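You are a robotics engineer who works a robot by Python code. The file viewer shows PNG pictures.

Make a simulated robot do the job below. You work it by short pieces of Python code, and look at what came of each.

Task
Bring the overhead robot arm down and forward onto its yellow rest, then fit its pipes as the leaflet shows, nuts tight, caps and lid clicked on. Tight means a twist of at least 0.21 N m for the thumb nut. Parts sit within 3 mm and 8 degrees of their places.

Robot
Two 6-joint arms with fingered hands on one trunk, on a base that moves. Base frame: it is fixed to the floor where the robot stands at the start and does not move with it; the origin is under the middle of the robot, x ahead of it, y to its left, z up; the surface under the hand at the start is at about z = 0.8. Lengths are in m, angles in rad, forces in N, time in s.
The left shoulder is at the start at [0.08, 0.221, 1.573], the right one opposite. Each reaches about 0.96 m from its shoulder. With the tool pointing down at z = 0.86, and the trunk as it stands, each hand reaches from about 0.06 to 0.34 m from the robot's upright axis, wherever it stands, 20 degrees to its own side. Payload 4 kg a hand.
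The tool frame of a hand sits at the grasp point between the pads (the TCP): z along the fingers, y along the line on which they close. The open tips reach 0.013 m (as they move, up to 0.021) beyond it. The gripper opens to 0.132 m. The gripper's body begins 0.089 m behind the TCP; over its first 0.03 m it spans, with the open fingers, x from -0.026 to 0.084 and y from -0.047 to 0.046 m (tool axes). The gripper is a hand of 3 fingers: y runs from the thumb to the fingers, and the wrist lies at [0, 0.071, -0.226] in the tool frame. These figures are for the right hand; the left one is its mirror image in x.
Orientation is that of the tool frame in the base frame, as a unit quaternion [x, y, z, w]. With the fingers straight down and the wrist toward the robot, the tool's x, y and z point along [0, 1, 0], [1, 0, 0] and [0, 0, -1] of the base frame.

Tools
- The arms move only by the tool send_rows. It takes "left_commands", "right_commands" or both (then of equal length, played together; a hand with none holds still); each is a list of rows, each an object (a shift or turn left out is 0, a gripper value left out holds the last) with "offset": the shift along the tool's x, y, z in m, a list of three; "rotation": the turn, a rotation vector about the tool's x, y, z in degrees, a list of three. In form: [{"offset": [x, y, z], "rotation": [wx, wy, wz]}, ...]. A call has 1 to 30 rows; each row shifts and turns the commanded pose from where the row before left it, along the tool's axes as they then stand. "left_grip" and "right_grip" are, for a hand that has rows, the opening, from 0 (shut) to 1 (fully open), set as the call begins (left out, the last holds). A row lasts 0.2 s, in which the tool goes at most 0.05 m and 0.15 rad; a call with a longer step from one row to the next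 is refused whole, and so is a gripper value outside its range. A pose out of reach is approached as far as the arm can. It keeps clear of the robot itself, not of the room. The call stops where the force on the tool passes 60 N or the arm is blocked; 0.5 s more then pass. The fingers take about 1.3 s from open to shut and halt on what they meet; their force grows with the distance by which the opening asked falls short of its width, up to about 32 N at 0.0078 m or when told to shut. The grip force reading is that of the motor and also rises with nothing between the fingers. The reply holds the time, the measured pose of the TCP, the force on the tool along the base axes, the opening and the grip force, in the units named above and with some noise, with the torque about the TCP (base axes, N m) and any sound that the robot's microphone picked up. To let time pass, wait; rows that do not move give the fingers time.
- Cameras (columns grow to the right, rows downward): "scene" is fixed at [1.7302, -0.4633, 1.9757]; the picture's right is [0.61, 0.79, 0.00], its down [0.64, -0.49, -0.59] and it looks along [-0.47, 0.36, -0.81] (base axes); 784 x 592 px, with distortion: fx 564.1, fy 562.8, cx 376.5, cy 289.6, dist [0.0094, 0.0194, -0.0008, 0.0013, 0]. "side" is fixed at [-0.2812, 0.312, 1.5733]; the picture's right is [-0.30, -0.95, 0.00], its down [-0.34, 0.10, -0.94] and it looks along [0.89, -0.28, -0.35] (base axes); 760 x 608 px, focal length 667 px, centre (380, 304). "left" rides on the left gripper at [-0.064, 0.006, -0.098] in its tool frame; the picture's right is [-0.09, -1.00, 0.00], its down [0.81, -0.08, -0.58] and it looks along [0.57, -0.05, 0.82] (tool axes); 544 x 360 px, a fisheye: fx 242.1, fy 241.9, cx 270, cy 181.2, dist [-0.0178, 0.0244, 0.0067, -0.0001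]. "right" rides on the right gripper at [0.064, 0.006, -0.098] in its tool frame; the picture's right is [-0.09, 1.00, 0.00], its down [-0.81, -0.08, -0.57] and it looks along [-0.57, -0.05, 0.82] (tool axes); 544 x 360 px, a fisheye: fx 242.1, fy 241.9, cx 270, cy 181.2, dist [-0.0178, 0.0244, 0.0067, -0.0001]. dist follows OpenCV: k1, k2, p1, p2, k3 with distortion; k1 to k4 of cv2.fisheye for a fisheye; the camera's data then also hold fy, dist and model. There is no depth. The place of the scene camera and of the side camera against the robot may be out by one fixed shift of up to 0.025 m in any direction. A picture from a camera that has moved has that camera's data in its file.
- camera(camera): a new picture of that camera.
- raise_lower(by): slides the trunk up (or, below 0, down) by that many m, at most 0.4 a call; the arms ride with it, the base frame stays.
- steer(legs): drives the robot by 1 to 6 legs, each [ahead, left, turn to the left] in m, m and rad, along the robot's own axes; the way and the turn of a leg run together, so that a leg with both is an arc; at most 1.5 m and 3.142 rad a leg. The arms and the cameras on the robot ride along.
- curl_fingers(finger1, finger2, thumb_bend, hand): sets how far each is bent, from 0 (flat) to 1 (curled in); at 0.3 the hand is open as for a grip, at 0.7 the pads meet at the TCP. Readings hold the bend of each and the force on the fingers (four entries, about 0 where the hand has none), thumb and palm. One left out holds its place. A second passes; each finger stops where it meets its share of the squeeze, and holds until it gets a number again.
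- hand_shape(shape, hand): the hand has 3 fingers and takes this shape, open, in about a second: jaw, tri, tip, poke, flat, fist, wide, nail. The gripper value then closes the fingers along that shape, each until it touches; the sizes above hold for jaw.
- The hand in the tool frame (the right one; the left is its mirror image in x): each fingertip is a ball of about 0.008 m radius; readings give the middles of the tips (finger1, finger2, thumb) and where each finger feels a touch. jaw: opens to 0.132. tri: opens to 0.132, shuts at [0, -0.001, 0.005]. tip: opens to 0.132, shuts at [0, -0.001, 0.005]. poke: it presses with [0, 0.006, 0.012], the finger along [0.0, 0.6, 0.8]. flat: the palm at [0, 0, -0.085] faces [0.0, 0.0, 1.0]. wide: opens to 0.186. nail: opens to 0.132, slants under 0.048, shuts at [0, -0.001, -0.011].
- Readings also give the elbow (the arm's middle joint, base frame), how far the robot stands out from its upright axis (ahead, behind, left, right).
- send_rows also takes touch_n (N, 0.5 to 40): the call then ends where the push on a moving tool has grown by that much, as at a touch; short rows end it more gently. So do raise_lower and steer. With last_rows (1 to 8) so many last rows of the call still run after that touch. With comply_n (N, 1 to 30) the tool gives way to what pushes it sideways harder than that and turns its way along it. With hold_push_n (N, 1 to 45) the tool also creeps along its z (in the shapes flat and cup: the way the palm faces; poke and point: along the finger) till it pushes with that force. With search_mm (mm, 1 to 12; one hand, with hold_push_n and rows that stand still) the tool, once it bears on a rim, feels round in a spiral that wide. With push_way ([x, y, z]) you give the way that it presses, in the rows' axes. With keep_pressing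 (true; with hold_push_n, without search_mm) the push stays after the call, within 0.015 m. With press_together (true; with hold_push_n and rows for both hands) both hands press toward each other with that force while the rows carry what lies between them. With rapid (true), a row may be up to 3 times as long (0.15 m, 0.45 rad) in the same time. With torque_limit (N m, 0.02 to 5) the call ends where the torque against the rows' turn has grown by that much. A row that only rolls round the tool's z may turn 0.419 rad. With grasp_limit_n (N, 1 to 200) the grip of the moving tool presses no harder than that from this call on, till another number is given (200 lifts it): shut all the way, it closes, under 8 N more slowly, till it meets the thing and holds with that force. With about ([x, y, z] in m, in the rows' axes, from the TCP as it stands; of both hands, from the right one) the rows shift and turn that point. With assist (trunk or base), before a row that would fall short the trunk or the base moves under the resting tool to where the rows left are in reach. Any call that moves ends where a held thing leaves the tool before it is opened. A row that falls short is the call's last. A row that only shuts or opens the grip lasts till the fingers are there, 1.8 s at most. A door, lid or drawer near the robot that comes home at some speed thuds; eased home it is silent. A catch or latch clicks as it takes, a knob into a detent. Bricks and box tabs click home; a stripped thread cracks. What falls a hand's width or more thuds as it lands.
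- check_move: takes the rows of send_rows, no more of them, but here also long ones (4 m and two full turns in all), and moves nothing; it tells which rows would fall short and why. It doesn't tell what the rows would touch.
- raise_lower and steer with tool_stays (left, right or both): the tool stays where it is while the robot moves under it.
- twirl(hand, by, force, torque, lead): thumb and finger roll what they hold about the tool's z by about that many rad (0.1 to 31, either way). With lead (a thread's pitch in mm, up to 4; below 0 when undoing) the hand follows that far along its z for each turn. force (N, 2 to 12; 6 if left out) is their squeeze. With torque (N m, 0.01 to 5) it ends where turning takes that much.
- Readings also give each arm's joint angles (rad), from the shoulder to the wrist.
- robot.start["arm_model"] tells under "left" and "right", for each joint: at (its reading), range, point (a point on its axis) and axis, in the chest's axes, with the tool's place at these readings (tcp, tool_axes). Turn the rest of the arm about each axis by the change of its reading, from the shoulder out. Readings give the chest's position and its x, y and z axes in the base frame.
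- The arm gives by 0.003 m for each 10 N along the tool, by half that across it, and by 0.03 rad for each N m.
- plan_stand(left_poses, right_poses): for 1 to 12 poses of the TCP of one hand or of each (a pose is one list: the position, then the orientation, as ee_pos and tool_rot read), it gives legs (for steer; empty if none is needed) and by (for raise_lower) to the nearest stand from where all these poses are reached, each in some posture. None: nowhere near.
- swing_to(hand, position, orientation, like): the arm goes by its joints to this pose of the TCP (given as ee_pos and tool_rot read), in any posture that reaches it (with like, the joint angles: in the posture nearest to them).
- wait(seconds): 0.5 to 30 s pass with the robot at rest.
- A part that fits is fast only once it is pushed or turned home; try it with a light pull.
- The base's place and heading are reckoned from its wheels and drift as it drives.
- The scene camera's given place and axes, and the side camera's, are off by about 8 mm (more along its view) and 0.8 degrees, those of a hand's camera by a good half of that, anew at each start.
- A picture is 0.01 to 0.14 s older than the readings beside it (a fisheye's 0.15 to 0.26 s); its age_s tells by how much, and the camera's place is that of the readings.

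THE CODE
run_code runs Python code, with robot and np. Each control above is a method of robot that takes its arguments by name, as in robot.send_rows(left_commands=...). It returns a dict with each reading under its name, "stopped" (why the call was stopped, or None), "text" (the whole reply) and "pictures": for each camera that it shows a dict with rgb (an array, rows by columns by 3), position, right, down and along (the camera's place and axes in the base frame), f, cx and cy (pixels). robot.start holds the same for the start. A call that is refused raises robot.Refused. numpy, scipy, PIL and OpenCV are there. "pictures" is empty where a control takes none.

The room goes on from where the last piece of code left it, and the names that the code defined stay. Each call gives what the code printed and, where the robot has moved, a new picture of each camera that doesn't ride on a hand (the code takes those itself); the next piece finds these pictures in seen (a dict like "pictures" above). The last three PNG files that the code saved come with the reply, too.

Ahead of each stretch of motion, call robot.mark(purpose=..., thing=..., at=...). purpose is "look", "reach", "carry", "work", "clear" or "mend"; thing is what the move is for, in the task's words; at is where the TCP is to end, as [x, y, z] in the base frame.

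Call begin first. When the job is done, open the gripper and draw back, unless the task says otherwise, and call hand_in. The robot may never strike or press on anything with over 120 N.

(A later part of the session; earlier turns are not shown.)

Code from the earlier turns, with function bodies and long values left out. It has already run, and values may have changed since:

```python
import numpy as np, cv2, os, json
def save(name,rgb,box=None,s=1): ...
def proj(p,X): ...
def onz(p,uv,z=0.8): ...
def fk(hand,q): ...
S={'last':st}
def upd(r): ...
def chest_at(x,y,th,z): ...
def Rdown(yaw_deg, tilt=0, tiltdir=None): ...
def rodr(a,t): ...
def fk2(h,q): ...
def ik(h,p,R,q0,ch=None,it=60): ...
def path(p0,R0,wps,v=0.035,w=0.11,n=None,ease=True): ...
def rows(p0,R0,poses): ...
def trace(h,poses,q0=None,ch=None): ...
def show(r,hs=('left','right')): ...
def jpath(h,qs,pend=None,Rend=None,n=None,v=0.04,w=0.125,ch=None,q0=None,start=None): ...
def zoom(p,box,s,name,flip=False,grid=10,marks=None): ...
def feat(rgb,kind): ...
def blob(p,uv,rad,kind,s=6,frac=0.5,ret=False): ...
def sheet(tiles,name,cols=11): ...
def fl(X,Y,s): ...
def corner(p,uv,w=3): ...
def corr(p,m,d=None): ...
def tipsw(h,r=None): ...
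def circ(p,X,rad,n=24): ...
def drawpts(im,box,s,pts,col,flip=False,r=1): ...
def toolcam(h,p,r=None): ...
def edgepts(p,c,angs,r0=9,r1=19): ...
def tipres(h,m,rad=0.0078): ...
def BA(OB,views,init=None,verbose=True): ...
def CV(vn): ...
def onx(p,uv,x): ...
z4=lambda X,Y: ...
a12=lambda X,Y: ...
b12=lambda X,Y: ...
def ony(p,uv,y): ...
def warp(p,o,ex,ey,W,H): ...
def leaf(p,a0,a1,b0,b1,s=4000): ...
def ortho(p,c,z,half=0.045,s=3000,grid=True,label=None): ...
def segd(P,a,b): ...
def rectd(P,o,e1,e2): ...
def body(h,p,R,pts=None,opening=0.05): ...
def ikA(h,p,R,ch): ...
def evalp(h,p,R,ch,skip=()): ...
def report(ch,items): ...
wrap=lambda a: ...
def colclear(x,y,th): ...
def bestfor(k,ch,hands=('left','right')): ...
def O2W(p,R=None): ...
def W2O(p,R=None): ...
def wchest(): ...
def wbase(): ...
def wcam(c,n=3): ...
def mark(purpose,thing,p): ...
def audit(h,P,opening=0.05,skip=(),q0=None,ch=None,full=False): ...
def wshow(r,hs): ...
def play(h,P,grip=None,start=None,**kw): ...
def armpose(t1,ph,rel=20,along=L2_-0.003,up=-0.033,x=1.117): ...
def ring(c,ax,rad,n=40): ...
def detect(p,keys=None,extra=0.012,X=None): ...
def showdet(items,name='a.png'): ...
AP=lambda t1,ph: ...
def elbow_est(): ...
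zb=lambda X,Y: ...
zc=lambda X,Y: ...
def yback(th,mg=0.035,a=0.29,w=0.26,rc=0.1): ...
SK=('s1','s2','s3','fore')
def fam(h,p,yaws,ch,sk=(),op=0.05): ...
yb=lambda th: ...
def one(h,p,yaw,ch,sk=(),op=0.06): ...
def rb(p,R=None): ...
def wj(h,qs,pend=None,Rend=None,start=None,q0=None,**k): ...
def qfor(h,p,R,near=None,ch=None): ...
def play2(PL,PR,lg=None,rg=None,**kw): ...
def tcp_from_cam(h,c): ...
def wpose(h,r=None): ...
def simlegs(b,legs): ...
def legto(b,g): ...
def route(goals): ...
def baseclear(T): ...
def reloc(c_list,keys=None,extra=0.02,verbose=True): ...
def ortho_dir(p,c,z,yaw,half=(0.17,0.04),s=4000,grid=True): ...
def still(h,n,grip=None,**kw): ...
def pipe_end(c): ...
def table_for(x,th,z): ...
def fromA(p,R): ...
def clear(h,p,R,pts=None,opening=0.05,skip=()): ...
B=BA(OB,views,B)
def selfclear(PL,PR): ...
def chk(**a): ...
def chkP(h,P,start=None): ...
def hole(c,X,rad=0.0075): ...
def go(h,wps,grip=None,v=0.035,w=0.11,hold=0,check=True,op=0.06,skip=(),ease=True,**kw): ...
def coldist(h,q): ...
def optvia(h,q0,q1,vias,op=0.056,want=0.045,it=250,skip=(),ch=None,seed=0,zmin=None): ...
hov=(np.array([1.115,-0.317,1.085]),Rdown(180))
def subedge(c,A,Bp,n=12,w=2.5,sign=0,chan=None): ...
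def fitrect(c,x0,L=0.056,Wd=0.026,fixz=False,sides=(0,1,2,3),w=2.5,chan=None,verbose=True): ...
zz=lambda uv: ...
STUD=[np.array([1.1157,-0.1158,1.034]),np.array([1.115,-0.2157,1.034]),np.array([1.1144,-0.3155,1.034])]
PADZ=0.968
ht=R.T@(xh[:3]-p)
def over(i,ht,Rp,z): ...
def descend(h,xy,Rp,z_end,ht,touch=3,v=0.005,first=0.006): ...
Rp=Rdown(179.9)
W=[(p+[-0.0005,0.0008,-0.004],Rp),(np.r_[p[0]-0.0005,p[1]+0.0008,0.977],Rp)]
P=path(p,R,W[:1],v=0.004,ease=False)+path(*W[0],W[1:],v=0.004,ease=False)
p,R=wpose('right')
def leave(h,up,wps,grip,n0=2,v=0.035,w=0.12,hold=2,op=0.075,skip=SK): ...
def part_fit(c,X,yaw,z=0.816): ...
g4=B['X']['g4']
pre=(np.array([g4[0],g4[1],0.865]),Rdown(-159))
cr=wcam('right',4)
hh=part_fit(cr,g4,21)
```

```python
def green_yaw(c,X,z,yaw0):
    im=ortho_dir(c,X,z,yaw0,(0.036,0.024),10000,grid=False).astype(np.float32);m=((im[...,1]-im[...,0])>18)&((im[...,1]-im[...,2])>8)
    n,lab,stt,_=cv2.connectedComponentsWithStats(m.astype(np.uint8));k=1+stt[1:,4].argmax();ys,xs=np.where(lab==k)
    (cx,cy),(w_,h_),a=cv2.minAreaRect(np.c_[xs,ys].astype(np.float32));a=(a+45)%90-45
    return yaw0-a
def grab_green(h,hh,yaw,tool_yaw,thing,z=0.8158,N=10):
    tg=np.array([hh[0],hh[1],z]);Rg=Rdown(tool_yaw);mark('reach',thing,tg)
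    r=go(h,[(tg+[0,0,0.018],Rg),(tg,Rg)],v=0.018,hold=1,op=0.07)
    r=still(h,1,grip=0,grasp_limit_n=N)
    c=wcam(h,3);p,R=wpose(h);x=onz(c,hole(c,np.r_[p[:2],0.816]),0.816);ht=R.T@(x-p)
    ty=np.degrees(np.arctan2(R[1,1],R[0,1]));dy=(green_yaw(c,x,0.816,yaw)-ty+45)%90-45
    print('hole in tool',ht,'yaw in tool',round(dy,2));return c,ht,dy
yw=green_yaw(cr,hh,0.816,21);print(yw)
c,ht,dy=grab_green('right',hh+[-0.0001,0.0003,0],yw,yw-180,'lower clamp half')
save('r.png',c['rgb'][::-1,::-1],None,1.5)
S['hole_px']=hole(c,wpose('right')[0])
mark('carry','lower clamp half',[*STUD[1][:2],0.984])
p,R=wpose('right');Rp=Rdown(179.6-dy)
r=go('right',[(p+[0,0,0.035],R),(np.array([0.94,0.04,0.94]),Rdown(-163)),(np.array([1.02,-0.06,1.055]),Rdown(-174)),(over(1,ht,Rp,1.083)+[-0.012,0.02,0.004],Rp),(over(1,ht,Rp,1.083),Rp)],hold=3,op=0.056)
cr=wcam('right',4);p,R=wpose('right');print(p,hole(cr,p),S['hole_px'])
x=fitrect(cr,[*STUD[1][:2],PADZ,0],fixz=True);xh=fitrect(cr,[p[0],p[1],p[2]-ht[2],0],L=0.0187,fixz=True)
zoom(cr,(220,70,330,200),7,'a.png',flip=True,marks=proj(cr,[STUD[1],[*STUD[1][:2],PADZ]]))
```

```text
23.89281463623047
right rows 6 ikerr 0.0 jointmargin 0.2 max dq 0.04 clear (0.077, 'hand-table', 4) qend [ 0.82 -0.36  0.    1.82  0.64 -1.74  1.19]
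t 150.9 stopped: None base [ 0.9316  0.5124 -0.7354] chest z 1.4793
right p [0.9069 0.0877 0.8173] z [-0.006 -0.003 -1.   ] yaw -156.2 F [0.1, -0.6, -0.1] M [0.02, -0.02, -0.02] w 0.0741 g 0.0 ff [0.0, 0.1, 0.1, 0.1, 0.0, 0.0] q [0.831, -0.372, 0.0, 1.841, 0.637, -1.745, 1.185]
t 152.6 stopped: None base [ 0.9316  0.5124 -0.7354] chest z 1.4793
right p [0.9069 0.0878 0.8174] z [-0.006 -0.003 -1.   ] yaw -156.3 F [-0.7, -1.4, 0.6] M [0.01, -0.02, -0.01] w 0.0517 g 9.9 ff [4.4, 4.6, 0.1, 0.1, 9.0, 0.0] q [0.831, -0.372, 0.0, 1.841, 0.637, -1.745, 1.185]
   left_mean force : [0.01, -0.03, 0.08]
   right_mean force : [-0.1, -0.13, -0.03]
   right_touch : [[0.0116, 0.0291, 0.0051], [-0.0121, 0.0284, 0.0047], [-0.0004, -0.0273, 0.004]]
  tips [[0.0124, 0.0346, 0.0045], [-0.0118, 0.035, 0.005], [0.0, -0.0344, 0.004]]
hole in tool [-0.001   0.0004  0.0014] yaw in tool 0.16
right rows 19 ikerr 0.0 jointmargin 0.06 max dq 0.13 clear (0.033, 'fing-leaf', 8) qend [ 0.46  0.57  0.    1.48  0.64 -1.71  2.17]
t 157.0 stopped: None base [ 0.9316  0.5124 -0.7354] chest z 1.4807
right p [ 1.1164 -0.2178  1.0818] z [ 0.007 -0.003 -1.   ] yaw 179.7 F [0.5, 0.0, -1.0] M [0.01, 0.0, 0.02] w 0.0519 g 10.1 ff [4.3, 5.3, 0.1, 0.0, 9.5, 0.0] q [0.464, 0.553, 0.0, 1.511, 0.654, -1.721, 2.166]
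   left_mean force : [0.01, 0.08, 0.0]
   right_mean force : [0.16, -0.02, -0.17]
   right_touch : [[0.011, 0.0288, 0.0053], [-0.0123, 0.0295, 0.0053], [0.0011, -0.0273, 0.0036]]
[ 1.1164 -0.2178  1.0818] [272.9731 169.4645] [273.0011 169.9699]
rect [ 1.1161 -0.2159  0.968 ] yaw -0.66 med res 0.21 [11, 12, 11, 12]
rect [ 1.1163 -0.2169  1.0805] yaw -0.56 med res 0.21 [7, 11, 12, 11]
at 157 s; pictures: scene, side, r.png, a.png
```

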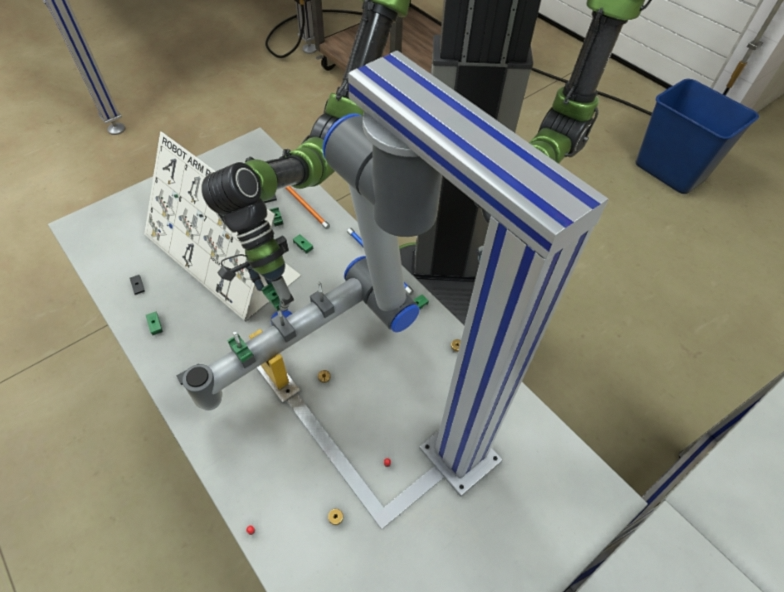

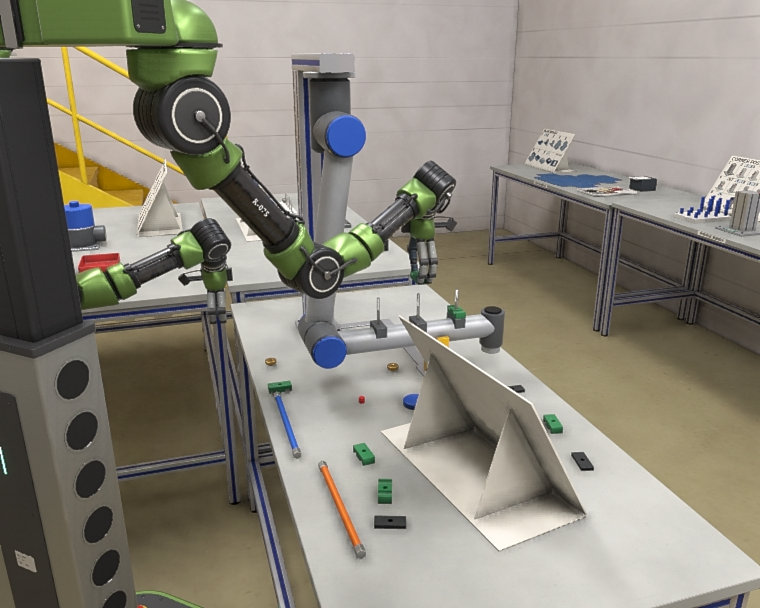

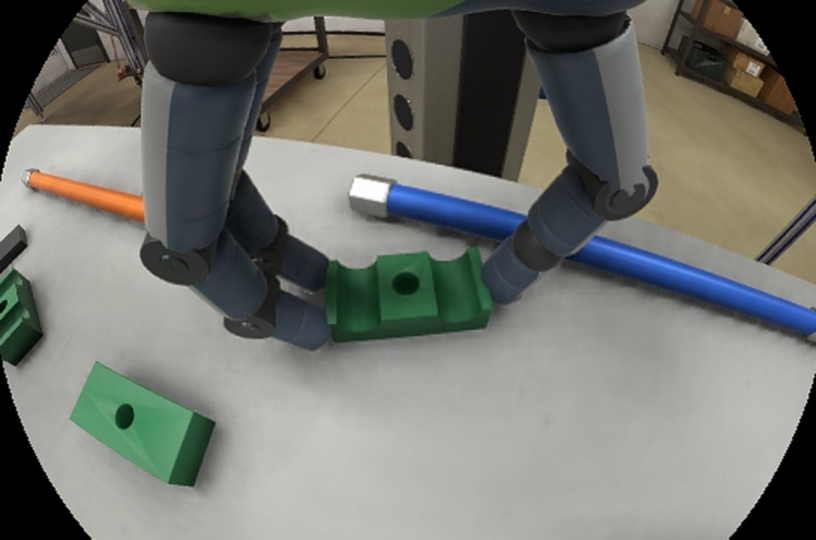

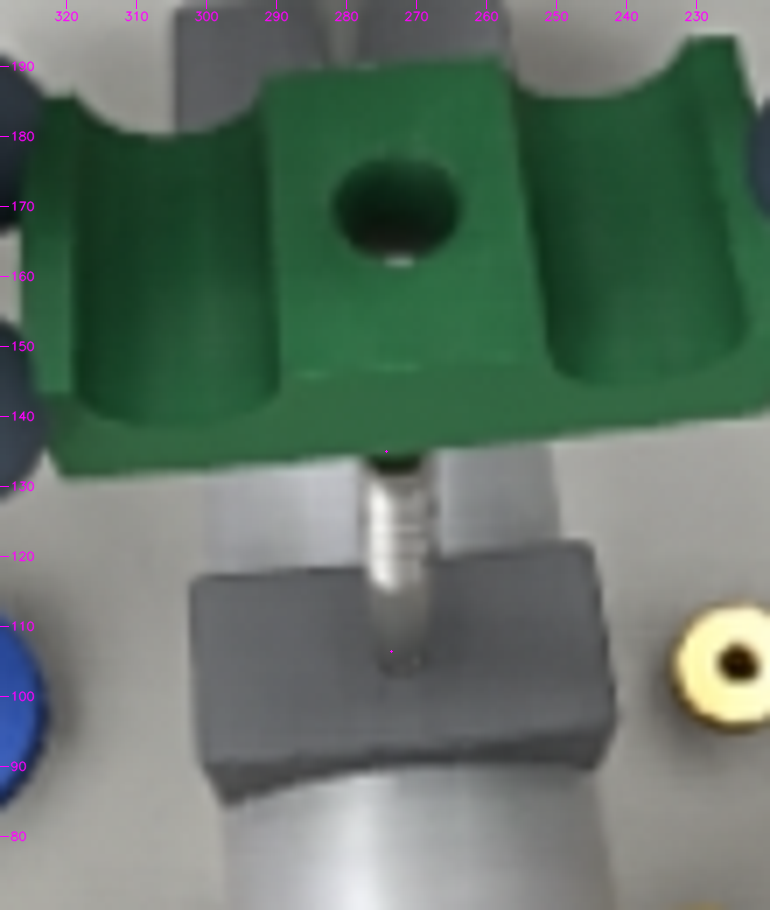

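```python
def approach(h,xy,ht,Rp,z,hold=3):
    a=np.r_[xy,z]-Rp@np.r_[ht[:2],0];return go(h,[(a,Rp)],v=0.015,hold=hold,skip=SK)
ht=R.T@(xh[:3]-p);Rp=Rdown(179.7)
r=approach('right',x[:2],ht,Rp,1.057)
cr=wcam('right',4);p,R=wpose('right');x2=fitrect(cr,x,fixz=True);print('err',(p+R@np.r_[ht[:2],0.016]-x2[:3])[:2])
r=descend('right',x2[:2],Rp,0.978,ht,touch=5)
cr=wcam('right',3);zoom(cr,(190,90,360,260),5,'a.png',flip=True)
```

```text
right rows 7 ikerr 0.0001 jointmargin 0.31 max dq 0.02 clear (0.113, 'fing-restL', 3) qend [ 0.45  0.54  0.    1.44  0.64 -1.66  2.12]
t 158.5 stopped: None base [ 0.9316  0.5124 -0.7354] chest z 1.4807
right p [ 1.1164 -0.215   1.0566] z [-0.     0.006 -1.   ] yaw 179.2 F [-0.9, -0.7, -1.2] M [0.0, -0.02, -0.01] w 0.0519 g 10.0 ff [4.3, 5.2, 0.0, 0.0, 9.4, 0.1] q [0.461, 0.529, 0.0, 1.48, 0.642, -1.677, 2.143]
   left_mean force : [0.23, -0.15, 0.15]
   right_mean force : [0.28, -0.25, -0.2]
   right_touch : [[0.0119, 0.0295, 0.0046], [-0.0121, 0.0291, 0.0052], [0.0, -0.0267, 0.0041]]
rect [ 1.1163 -0.216   0.968 ] yaw 0.94 med res 0.41 [11, 12, 12, 12]
err [-0.      0.0019]
t 162.9 stopped: stopped in row 18 (right hand): the force on the tool changed by as much as was asked; the commanded pose now lies on the row's line, as far along as the tool got base [ 0.9315  0.5124 -0.7354] chest z 1.4807
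right p [ 1.116  -0.2175  0.9844] z [-0.001 -0.002 -1.   ] yaw -179.9 F [0.3, 0.0, 1.6] M [0.0, 0.06, -0.01] w 0.0519 g 10.1 ff [5.7, 4.8, 0.0, 0.0, 10.6, 0.0] q [0.461, 0.485, 0.0, 1.333, 0.641, -1.529, 2.012]
   right_touch : [[0.0118, 0.0288, 0.0052], [-0.0122, 0.0287, 0.0059], [0.0001, -0.0267, 0.0044]]
   stopped in row 18 (right hand) : the force on the tool changed by as much as was asked; the commanded pose now lies on the row's line, as far along as the tool got
at 163 s; pictures: scene, side, a.png
```

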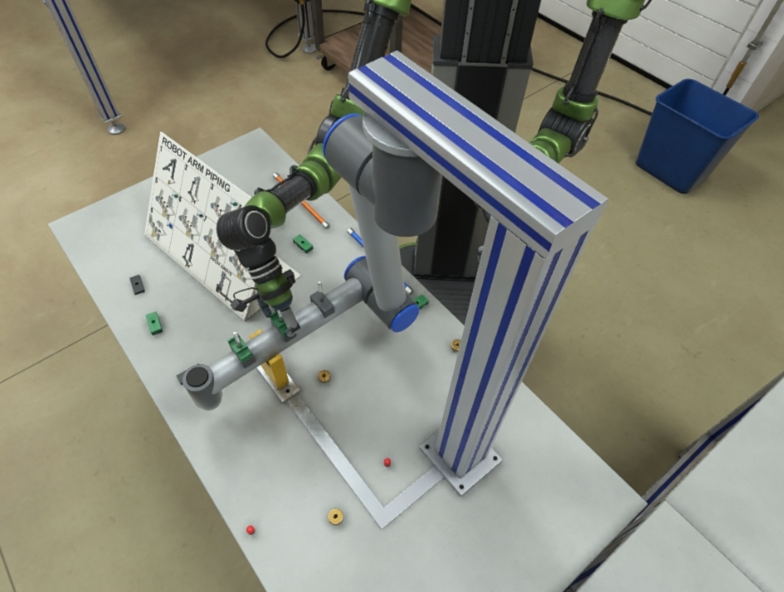

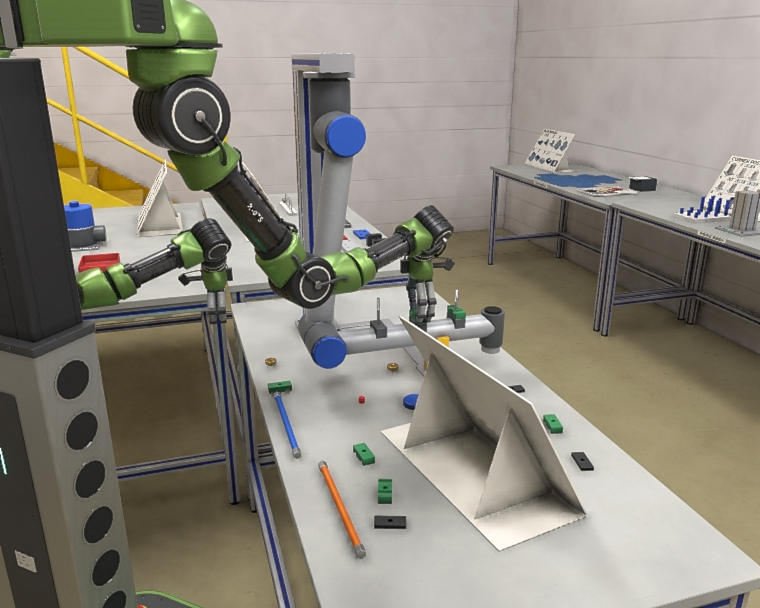

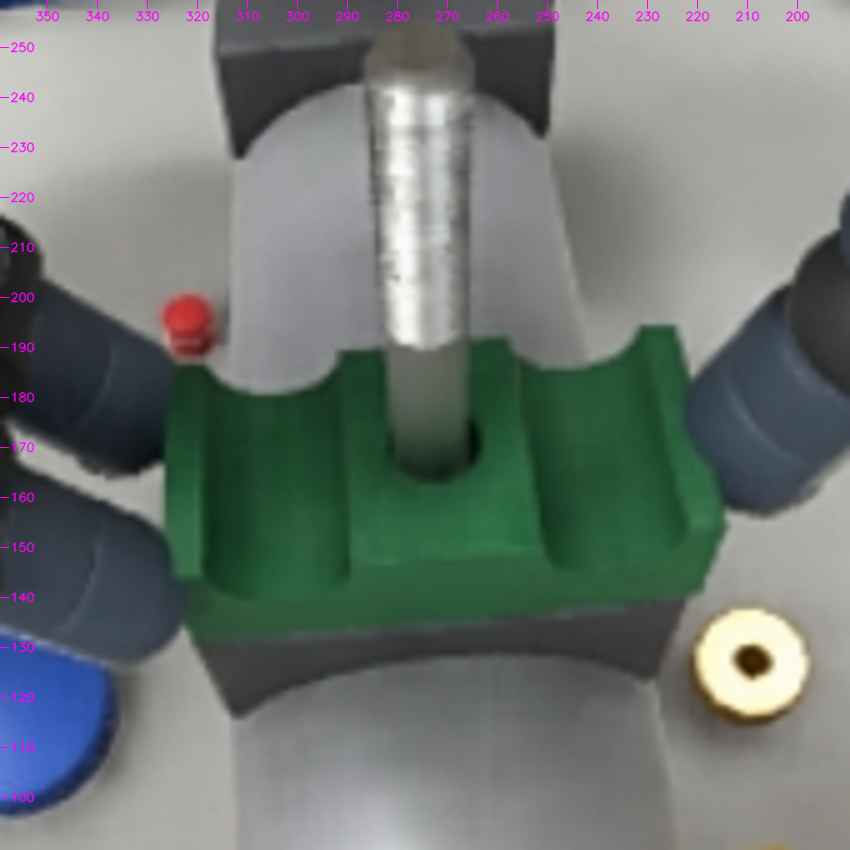

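```python
STUD[1][:2]=[1.116,-0.2162]
def plan_via(h,up,vias,goal,down=0.0,op=0.075,it=300,want=0.04,skip=(),v=0.04,w=0.13,zmin=None,start=None,q0=None):
    """straight up, optimised joint path, straight down to goal"""
    p,R=start or wpose(h);ch=wchest()
    Pa=path(p,R,[(p+[0,0,up],R)],v=0.025,ease=False) if up else []
    s0=Pa[-1] if Pa else (p,R);qa=trace(h,Pa or [s0],q0,ch)[-1][0]
    qs=[];q=qa
    for a in vias: q=ik(h,a[0],a[1],q,ch,100)[0];qs.append(q)
    g=(goal[0]+[0,0,down],goal[1]);qb,e,_=ik(h,*g,q,ch,100);assert e<1e-3,e
    V=optvia(h,qa,qb,qs,op=op,want=want,it=it,skip=skip,zmin=zmin) if it else qs
    Pb=wj(h,list(V)+[qb],*g,start=s0,q0=qa,v=0.01,w=0.04,ease=False) if 0 else jpath(h,list(V)+[qb],*g,ch=ch,q0=qa,start=s0,v=0.012,w=0.04)
    W=([s0] if Pa else [])+Pb[1::2]+([g] if len(Pb)%2 else [])+([goal] if down else [])
    return path(p,R,W,v=v,w=w)
g6=B['X']['g6'];pre=(np.array([g6[0],g6[1],0.865]),Rdown(161))
P=plan_via('right',0.072,[(np.array([1.02,-0.06,1.05]),Rdown(180)),(np.array([0.85,0.02,0.92]),Rdown(172))],pre)
audit('right',P,0.075,full=True);print(chkP('right',P))
```

```text
cost 1.211 minclear 0.041
0 [ 1.116 -0.218  1.011] [ 0.46  0.51  0.    1.35  0.64 -1.57  2.05] 0.0 (0.034, 'fing-s2')
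1 [ 1.116 -0.218  1.048] [ 0.46  0.54  0.    1.42  0.64 -1.64  2.1 ] 0.0 (0.036, 'fing-s2')
2 [ 1.104 -0.196  1.067] [ 0.46  0.47  0.    1.59  0.64 -1.7   2.12] 0.0 (0.04, 'fing-s2')
3 [ 1.085 -0.165  1.081] [ 0.47  0.37  0.    1.8   0.64 -1.76  2.11] 0.0 (0.056, 'fing-s1')
4 [ 1.063 -0.135  1.092] [ 0.48  0.27  0.    1.97  0.64 -1.8   2.11] 0.0 (0.048, 'fing-s1')
5 [ 1.04  -0.104  1.1  ] [ 0.5   0.18  0.    2.13  0.65 -1.83  2.11] 0.0 (0.062, 'fing-s1')
6 [ 1.015 -0.074  1.102] [ 0.54  0.08  0.    2.26  0.65 -1.86  2.1 ] 0.0 (0.05, 'fing-leaf')
7 [ 0.989 -0.046  1.093] [ 0.58 -0.01  0.    2.34  0.66 -1.87  2.09] 0.0 (0.041, 'fing-leaf')
8 [ 0.966 -0.024  1.071] [ 0.64 -0.09  0.    2.35  0.68 -1.86  2.07] 0.0 (0.051, 'fing-leaf')
9 [ 0.937 -0.015  1.048] [ 0.77 -0.15  0.    2.33  0.75 -1.83  2.05] 0.0 (0.072, 'fing-leaf')
10 [ 0.912 -0.012  1.032] [ 0.91 -0.2   0.    2.3   0.82 -1.79  2.02] 0.0 (0.058, 'cam-leaf')
11 [ 0.884 -0.011  1.016] [ 1.05 -0.23  0.    2.26  0.89 -1.75  1.99] 0.0 (0.049, 'cam-leaf')
12 [ 0.849 -0.012  0.997] [ 1.18 -0.24  0.    2.21  0.91 -1.74  1.93] 0.0 (0.044, 'cam-leaf')
13 [ 0.818 -0.013  0.973] [ 1.26 -0.23  0.    2.14  0.89 -1.75  1.85] 0.0 (0.041, 'cam-leaf')
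14 [ 0.789 -0.012  0.947] [ 1.33 -0.22  0.    2.05  0.86 -1.76  1.75] 0.0 (0.046, 'cam-leaf')
15 [ 0.76  -0.009  0.92 ] [ 1.39 -0.19  0.    1.96  0.82 -1.77  1.64] 0.0 (0.06, 'cam-leaf')
16 [ 0.732 -0.005  0.893] [ 1.44 -0.15  0.    1.86  0.76 -1.79  1.52] 0.0 (0.076, 'cam-leaf')
17 [ 0.71  -0.001  0.874] [ 1.47 -0.12  0.    1.78  0.71 -1.81  1.42] 0.0 (0.088, 'cam-leaf')
18 [0.7   0.001 0.865] [ 1.48 -0.1   0.    1.74  0.68 -1.83  1.37] 0.0 (0.094, 'cam-leaf')
right rows 19 ikerr 0.0 jointmargin 0.14 max dq 0.2 clear (0.034, 'fing-s2', 0) qend [ 1.48 -0.1   0.    1.74  0.68 -1.83  1.37]
True
at 163 s; pictures: scene, side
```

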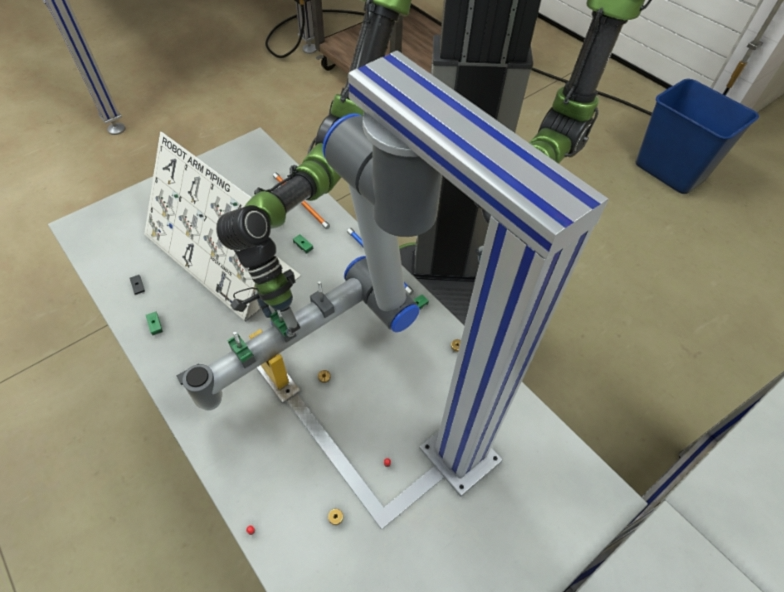

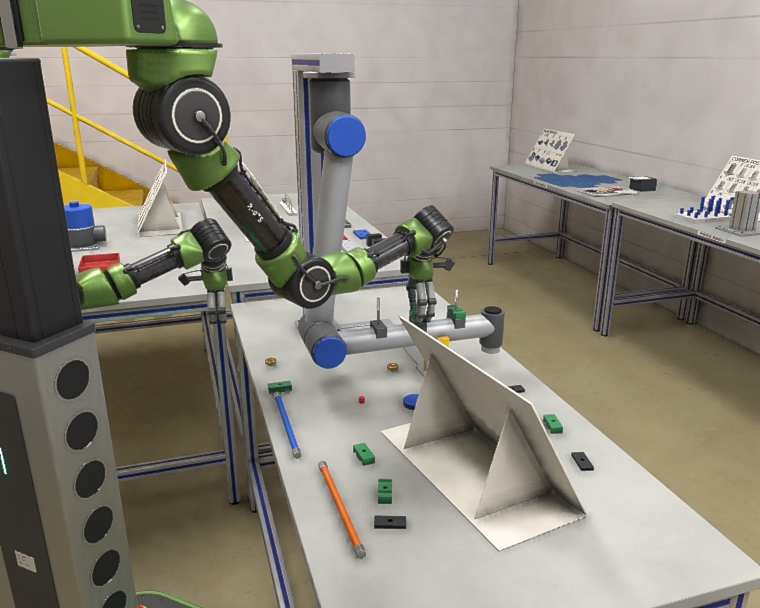

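```python
def run(h,P,grip=None,n0=0,hold=2,**kw):
    p,R=wpose(h);P=[(p,R)]*n0+list(P)+[P[-1]]*hold
    if len(P)<=30: return play(h,P,grip,start=(p,R),**kw)
    k=len(P)//2;r=play(h,P[:k],grip,start=(p,R),**kw)
    if r['stopped'] is None and not any('out of reach' in a for a in r): r=play(h,P[k:],start=P[k-1],**kw)
    return r
mark('reach','lower clamp half',[g6[0],g6[1],0.816])
Pg6=P;r=run('right',P,grip=0.57,n0=2)
cr=wcam('right',4);hh=part_fit(cr,g6,-19);yw=green_yaw(cr,hh,0.816,-19);print(hh,yw,g6)
save('a.png',ortho_dir(cr,hh,0.816,yw,(0.04,0.03),10000))
assert np.linalg.norm((hh-g6)[:2])<0.003 and abs(yw+19)<4
c,ht,dy=grab_green('right',hh,yw,yw+180,'lower clamp half')
save('r.png',c['rgb'][::-1,::-1],None,1.5);S['hole_px']=hole(c,wpose('right')[0])
Rp=Rdown(179.7-dy);hov=(over(0,ht,Rp,1.083),Rp)
P=plan_via('right',0.04,[Pg6[13],Pg6[8]],hov,op=0.056)
audit('right',P,0.056);print(chkP('right',P))
```

```text
t 168.7 stopped: None base [ 0.9316  0.5124 -0.7354] chest z 1.4794
right p [0.6989 0.0025 0.8663] z [-0.004 -0.001 -1.   ] yaw 161.1 F [-0.5, 0.7, -0.7] M [0.03, 0.0, -0.04] w 0.0738 g 0.0 ff [0.0, 0.0, 0.0, 0.0, 0.0, 0.0] q [1.496, -0.103, 0.0, 1.758, 0.682, -1.843, 1.368]
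   left_mean force : [0.22, 0.19, -0.15]
   right_mean force : [-0.51, 0.15, -0.29]
[0.7021 0.0027 0.816 ] -19.0 [0.6996 0.0008 0.8096]
Traceback (most recent call last):
  File "code76", line 12, in <module>
    assert np.linalg.norm((hh-g6)[:2])<0.003 and abs(yw+19)<4
           ^^^^^^^^^^^^^^^^^^^^^^^^^^^^^^^^^^^^^^^^^^^^^^^^^^
AssertionError
at 169 s; pictures: scene, side, a.png
```

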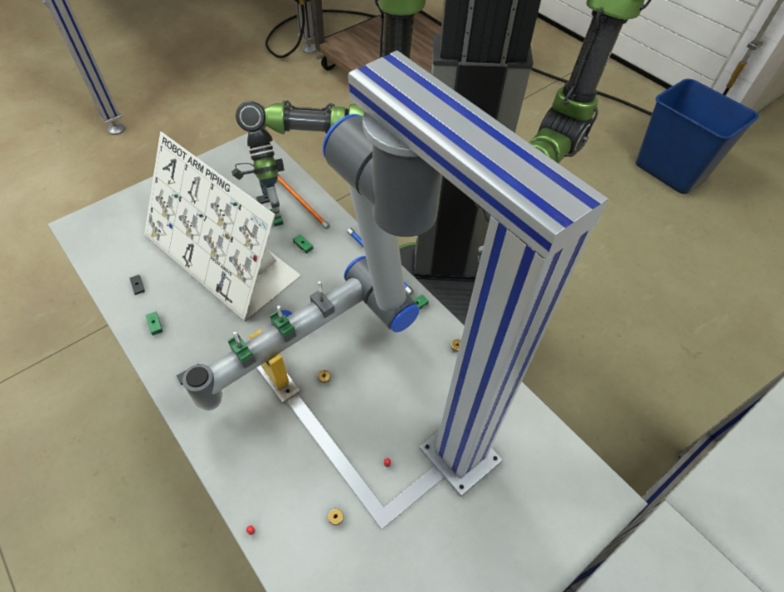

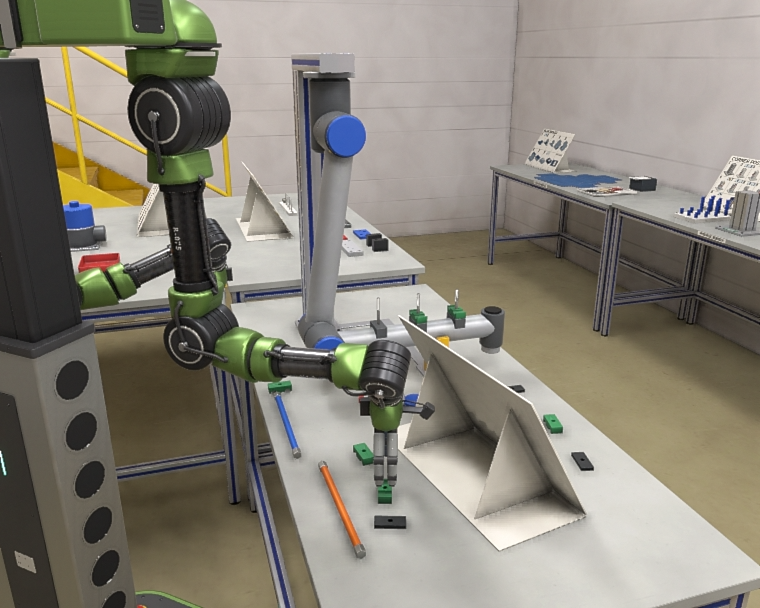

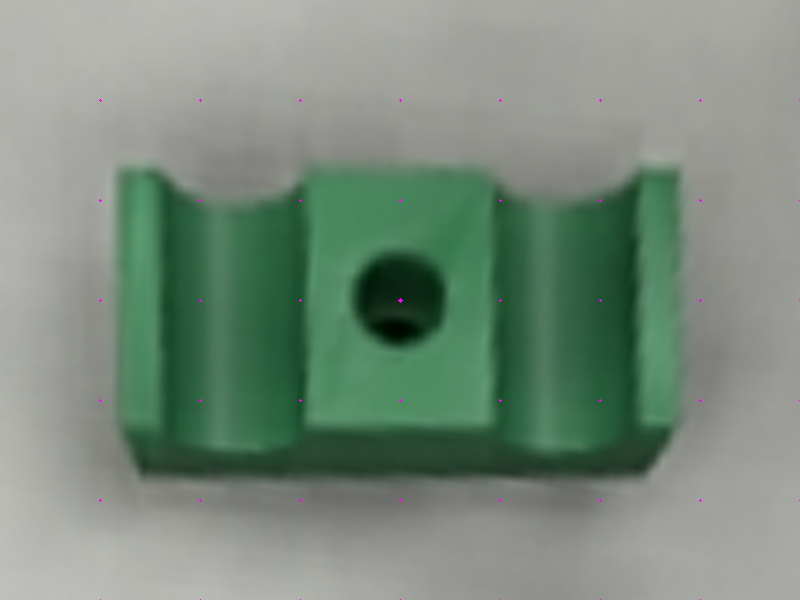

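```python
r=upd(robot.wait(seconds=0.5));cr=wcam('right',4);hh=part_fit(cr,g6,-19);yw=green_yaw(cr,hh,0.816,-19);print(hh,yw,wpose('right')[0])
for k,b,uv,_ in detect(cr,['g5','pl3']): print(k,(b-uv).round(2))
c,ht,dy=grab_green('right',hh,yw,yw+180,'lower clamp half')
save('r.png',c['rgb'][::-1,::-1],None,1.5);S['hole_px']=hole(c,wpose('right')[0])
Rp=Rdown(179.7-dy);hov=(over(0,ht,Rp,1.083),Rp)
P=plan_via('right',0.04,[Pg6[13],Pg6[8]],hov,op=0.056)
audit('right',P,0.056);print(chkP('right',P))
```

```text
[0.702  0.0026 0.816 ] -19.0 [0.6986 0.0024 0.8663]
g5 [-3.33 -0.04]
right rows 6 ikerr 0.0 jointmargin 0.19 max dq 0.05 clear (0.077, 'hand-table', 4) qend [ 1.48 -0.1   0.    1.6   0.66 -1.71  1.29]
t 170.5 stopped: None base [ 0.9316  0.5124 -0.7354] chest z 1.4794
right p [0.7018 0.0027 0.8154] z [-0.003 -0.001 -1.   ] yaw 161.0 F [0.2, -0.4, 0.0] M [0.0, 0.0, -0.01] w 0.0738 g 0.0 ff [0.1, 0.0, 0.0, 0.1, 0.0, 0.0] q [1.489, -0.098, 0.0, 1.602, 0.663, -1.721, 1.279]
t 172.1 stopped: None base [ 0.9316  0.5124 -0.7354] chest z 1.4794
right p [0.702  0.0029 0.8155] z [-0.003 -0.002 -1.   ] yaw 161.0 F [0.1, -0.1, 0.5] M [0.0, -0.02, -0.01] w 0.0521 g 10.1 ff [4.9, 4.8, 0.0, 0.1, 9.6, 0.1] q [1.489, -0.098, 0.0, 1.602, 0.663, -1.721, 1.279]
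   left_mean force : [-0.21, 0.04, -0.22]
   right_mean force : [0.11, -0.13, 0.12]
   right_touch : [[0.0106, 0.0288, 0.0047], [-0.0125, 0.0287, 0.0052], [-0.0005, -0.0275, 0.0037]]
  tips [[0.0123, 0.0335, 0.0048], [-0.0124, 0.0339, 0.0047], [0.0, -0.0339, 0.0049]]
hole in tool [ 0.0001 -0.0002 -0.0005] yaw in tool 1.16
cost 1.011 minclear 0.039
right rows 16 ikerr 0.0 jointmargin 0.13 max dq 0.12 clear (0.04, 'fing-leaf', 10) qend [ 0.37  0.34  0.    1.85  0.62 -1.77  2.32]
True
at 172 s; pictures: scene, side, r.png
```

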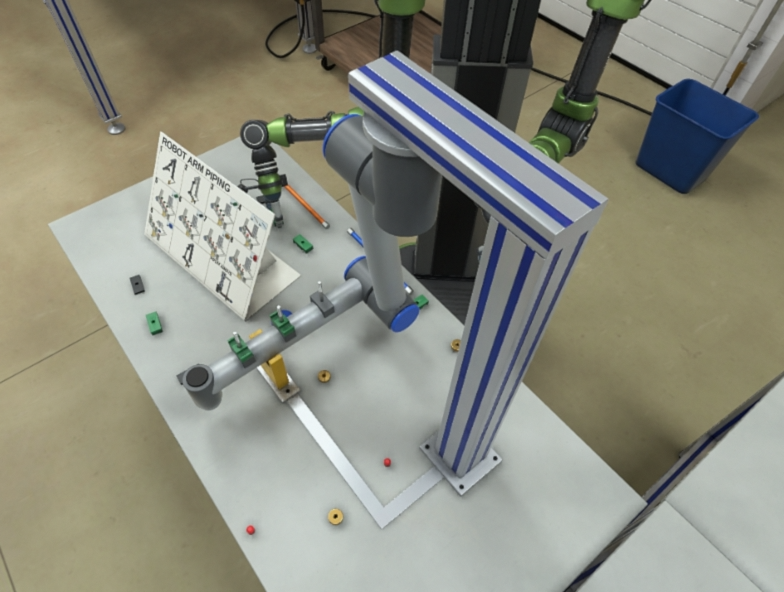

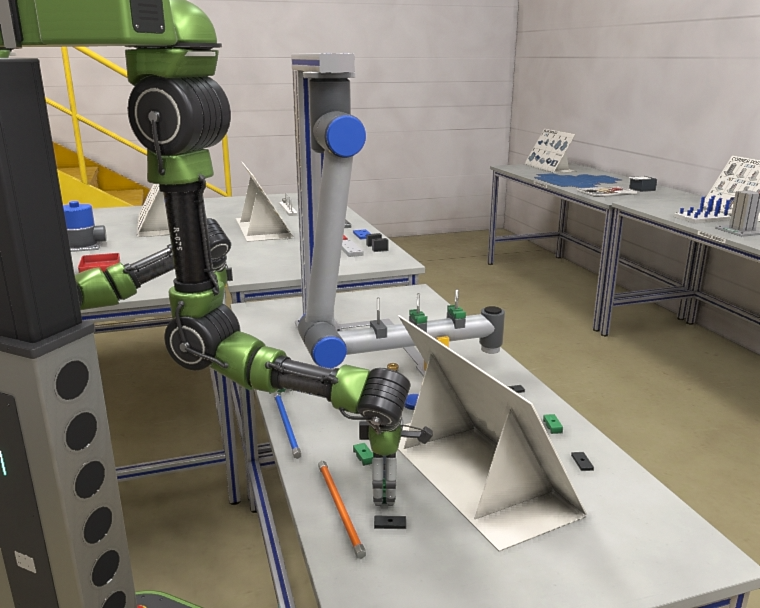

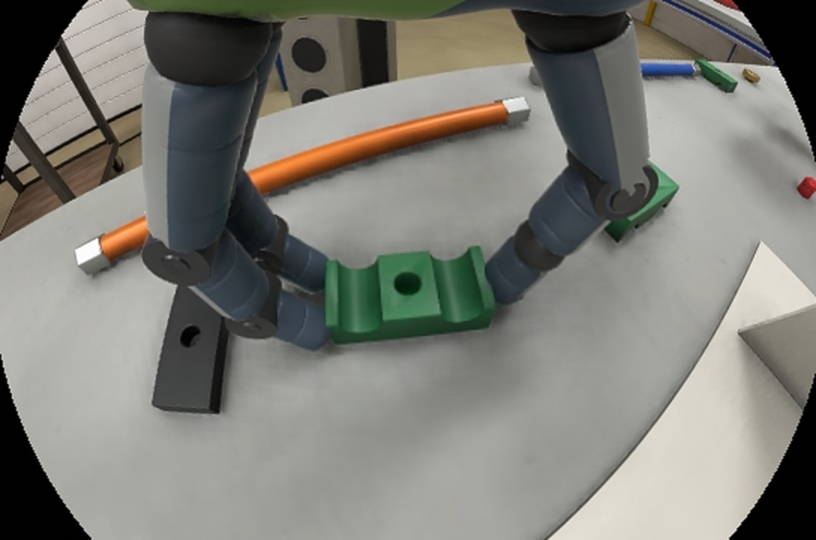

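```python
def held_yaw(c,p,z):
    # long bottom edge and far top edge in a rectified view
    return green_yaw(c,p,z,0)
mark('carry','lower clamp half',[*STUD[0][:2],0.984])
r=run('right',P,hold=3)
cr=wcam('right',4);p,R=wpose('right');print(p,hole(cr,p),S['hole_px'])
x=fitrect(cr,[*STUD[0][:2],PADZ,0],fixz=True,w=3.5);xh=fitrect(cr,[p[0],p[1],p[2]-ht[2],0],L=0.0187,fixz=True);xh2=fitrect(cr,xh,L=0.056,fixz=True,sides=(1,3,2))
zoom(cr,(200,70,340,200),7,'a.png',flip=True,marks=proj(cr,[[*x[:2],1.034],x[:3]]))
print(held_yaw(cr,xh[:3],xh[2]))
```

```text
t 176.0 stopped: None base [ 0.9316  0.5124 -0.7354] chest z 1.4807
right p [ 1.1121 -0.1199  1.0849] z [ 0.004  0.001 -1.   ] yaw 178.5 F [0.1, 0.2, -0.8] M [0.01, 0.01, 0.02] w 0.0519 g 10.5 ff [5.0, 4.8, 0.0, 0.0, 9.7, 0.1] q [0.387, 0.337, 0.0, 1.876, 0.632, -1.789, 2.323]
   left_mean force : [0.12, -0.27, 0.32]
   right_mean force : [0.09, -0.11, -0.33]
   right_touch : [[0.0115, 0.028, 0.0053], [-0.012, 0.0286, 0.0055], [0.0004, -0.0281, 0.0038]]
[ 1.1121 -0.1199  1.0849] [272.0962 169.8035] [271.655  170.2631]
rect [ 1.1139 -0.1171  0.968 ] yaw 0.84 med res 0.27 [11, 10, 11, 12]
rect [ 1.1123 -0.12    1.0853] yaw -1.0 med res 0.21 [9, 12, 12, 11]
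rect [ 1.1123 -0.1198  1.0853] yaw -0.09 med res 0.21 [6, 12, 4]
0.0
at 176 s; pictures: scene, side, a.png
```

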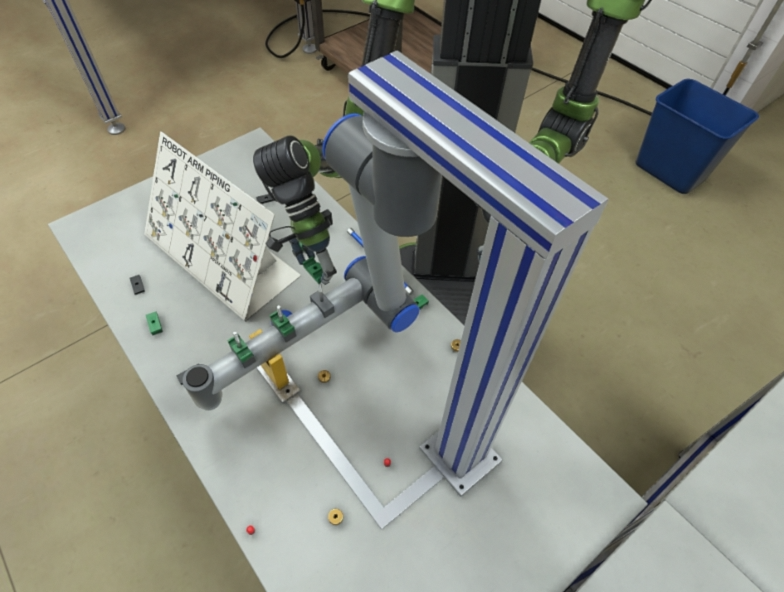

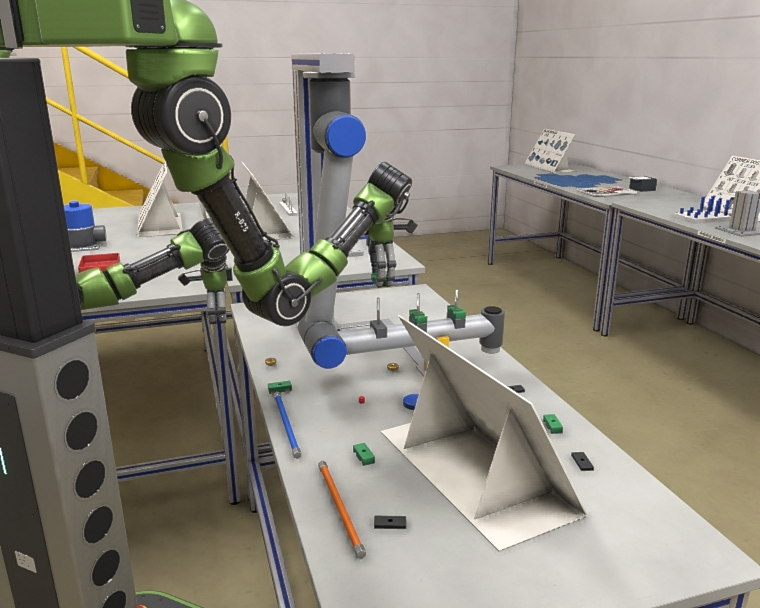

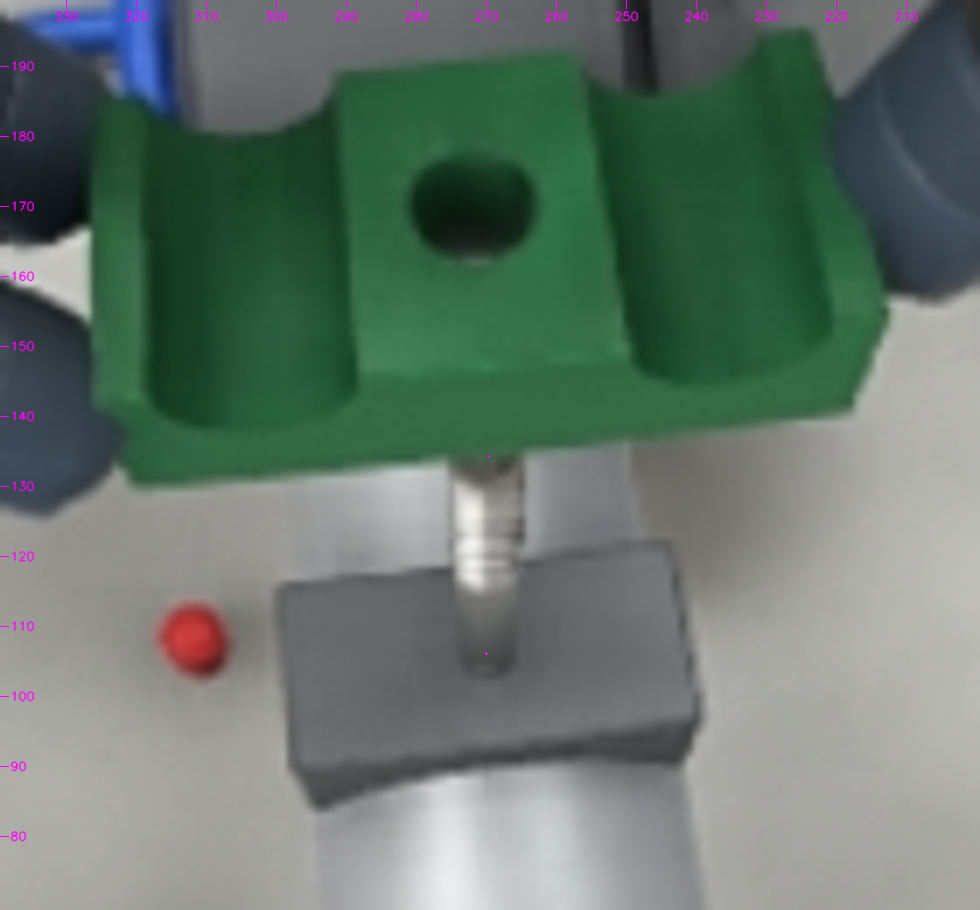

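```python
ht=R.T@(xh[:3]-p);Rp=Rdown(178.8)
r=approach('right',x[:2],ht,Rp,1.057)
cr=wcam('right',4);p,R=wpose('right');x2=fitrect(cr,np.r_[x[:3],0],fixz=True);print('err',(p+R@np.r_[ht[:2],0.016]-x2[:3])[:2])
r=descend('right',x2[:2],Rp,0.977,ht,touch=5)
cr=wcam('right',3);zoom(cr,(190,90,360,260),5,'a.png',flip=True)
```

```text
right rows 7 ikerr 0.0001 jointmargin 0.24 max dq 0.02 clear (0.047, 'hand-upper', 0) qend [ 0.38  0.31  0.    1.82  0.61 -1.72  2.27]
t 177.5 stopped: None base [ 0.9316  0.5124 -0.7354] chest z 1.4807
right p [ 1.116  -0.1152  1.0563] z [ 0.008 -0.    -1.   ] yaw 178.6 F [0.0, 0.3, -0.8] M [-0.03, -0.01, -0.02] w 0.0519 g 10.6 ff [4.8, 4.8, 0.0, 0.0, 9.9, 0.1] q [0.379, 0.297, 0.0, 1.843, 0.62, -1.726, 2.285]
   left_mean force : [0.09, -0.07, -0.29]
   right_mean force : [-0.31, 0.04, -0.29]
   right_touch : [[0.0113, 0.0285, 0.0047], [-0.0112, 0.0295, 0.0044], [0.0001, -0.028, 0.0041]]
rect [ 1.115  -0.1157  0.968 ] yaw 0.5 med res 0.2 [12, 12, 11, 12]
err [0.0013 0.0004]
t 181.9 stopped: stopped in row 18 (right hand): the force on the tool changed by as much as was asked; the commanded pose now lies on the row's line, as far along as the tool got base [ 0.9315  0.5124 -0.7354] chest z 1.4807
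right p [ 1.1139 -0.1147  0.9824] z [-0.007 -0.    -1.   ] yaw 179.1 F [-0.7, 0.7, 3.2] M [-0.01, 0.04, -0.01] w 0.0519 g 10.3 ff [5.7, 5.5, 0.0, 0.1, 10.9, 0.0] q [0.377, 0.232, 0.0, 1.705, 0.604, -1.573, 2.162]
   right_touch : [[0.0111, 0.0284, 0.004], [-0.0124, 0.0277, 0.0047], [-0.0003, -0.0276, 0.0043]]
   stopped in row 18 (right hand) : the force on the tool changed by as much as was asked; the commanded pose now lies on the row's line, as far along as the tool got
at 182 s; pictures: scene, side, a.png
```

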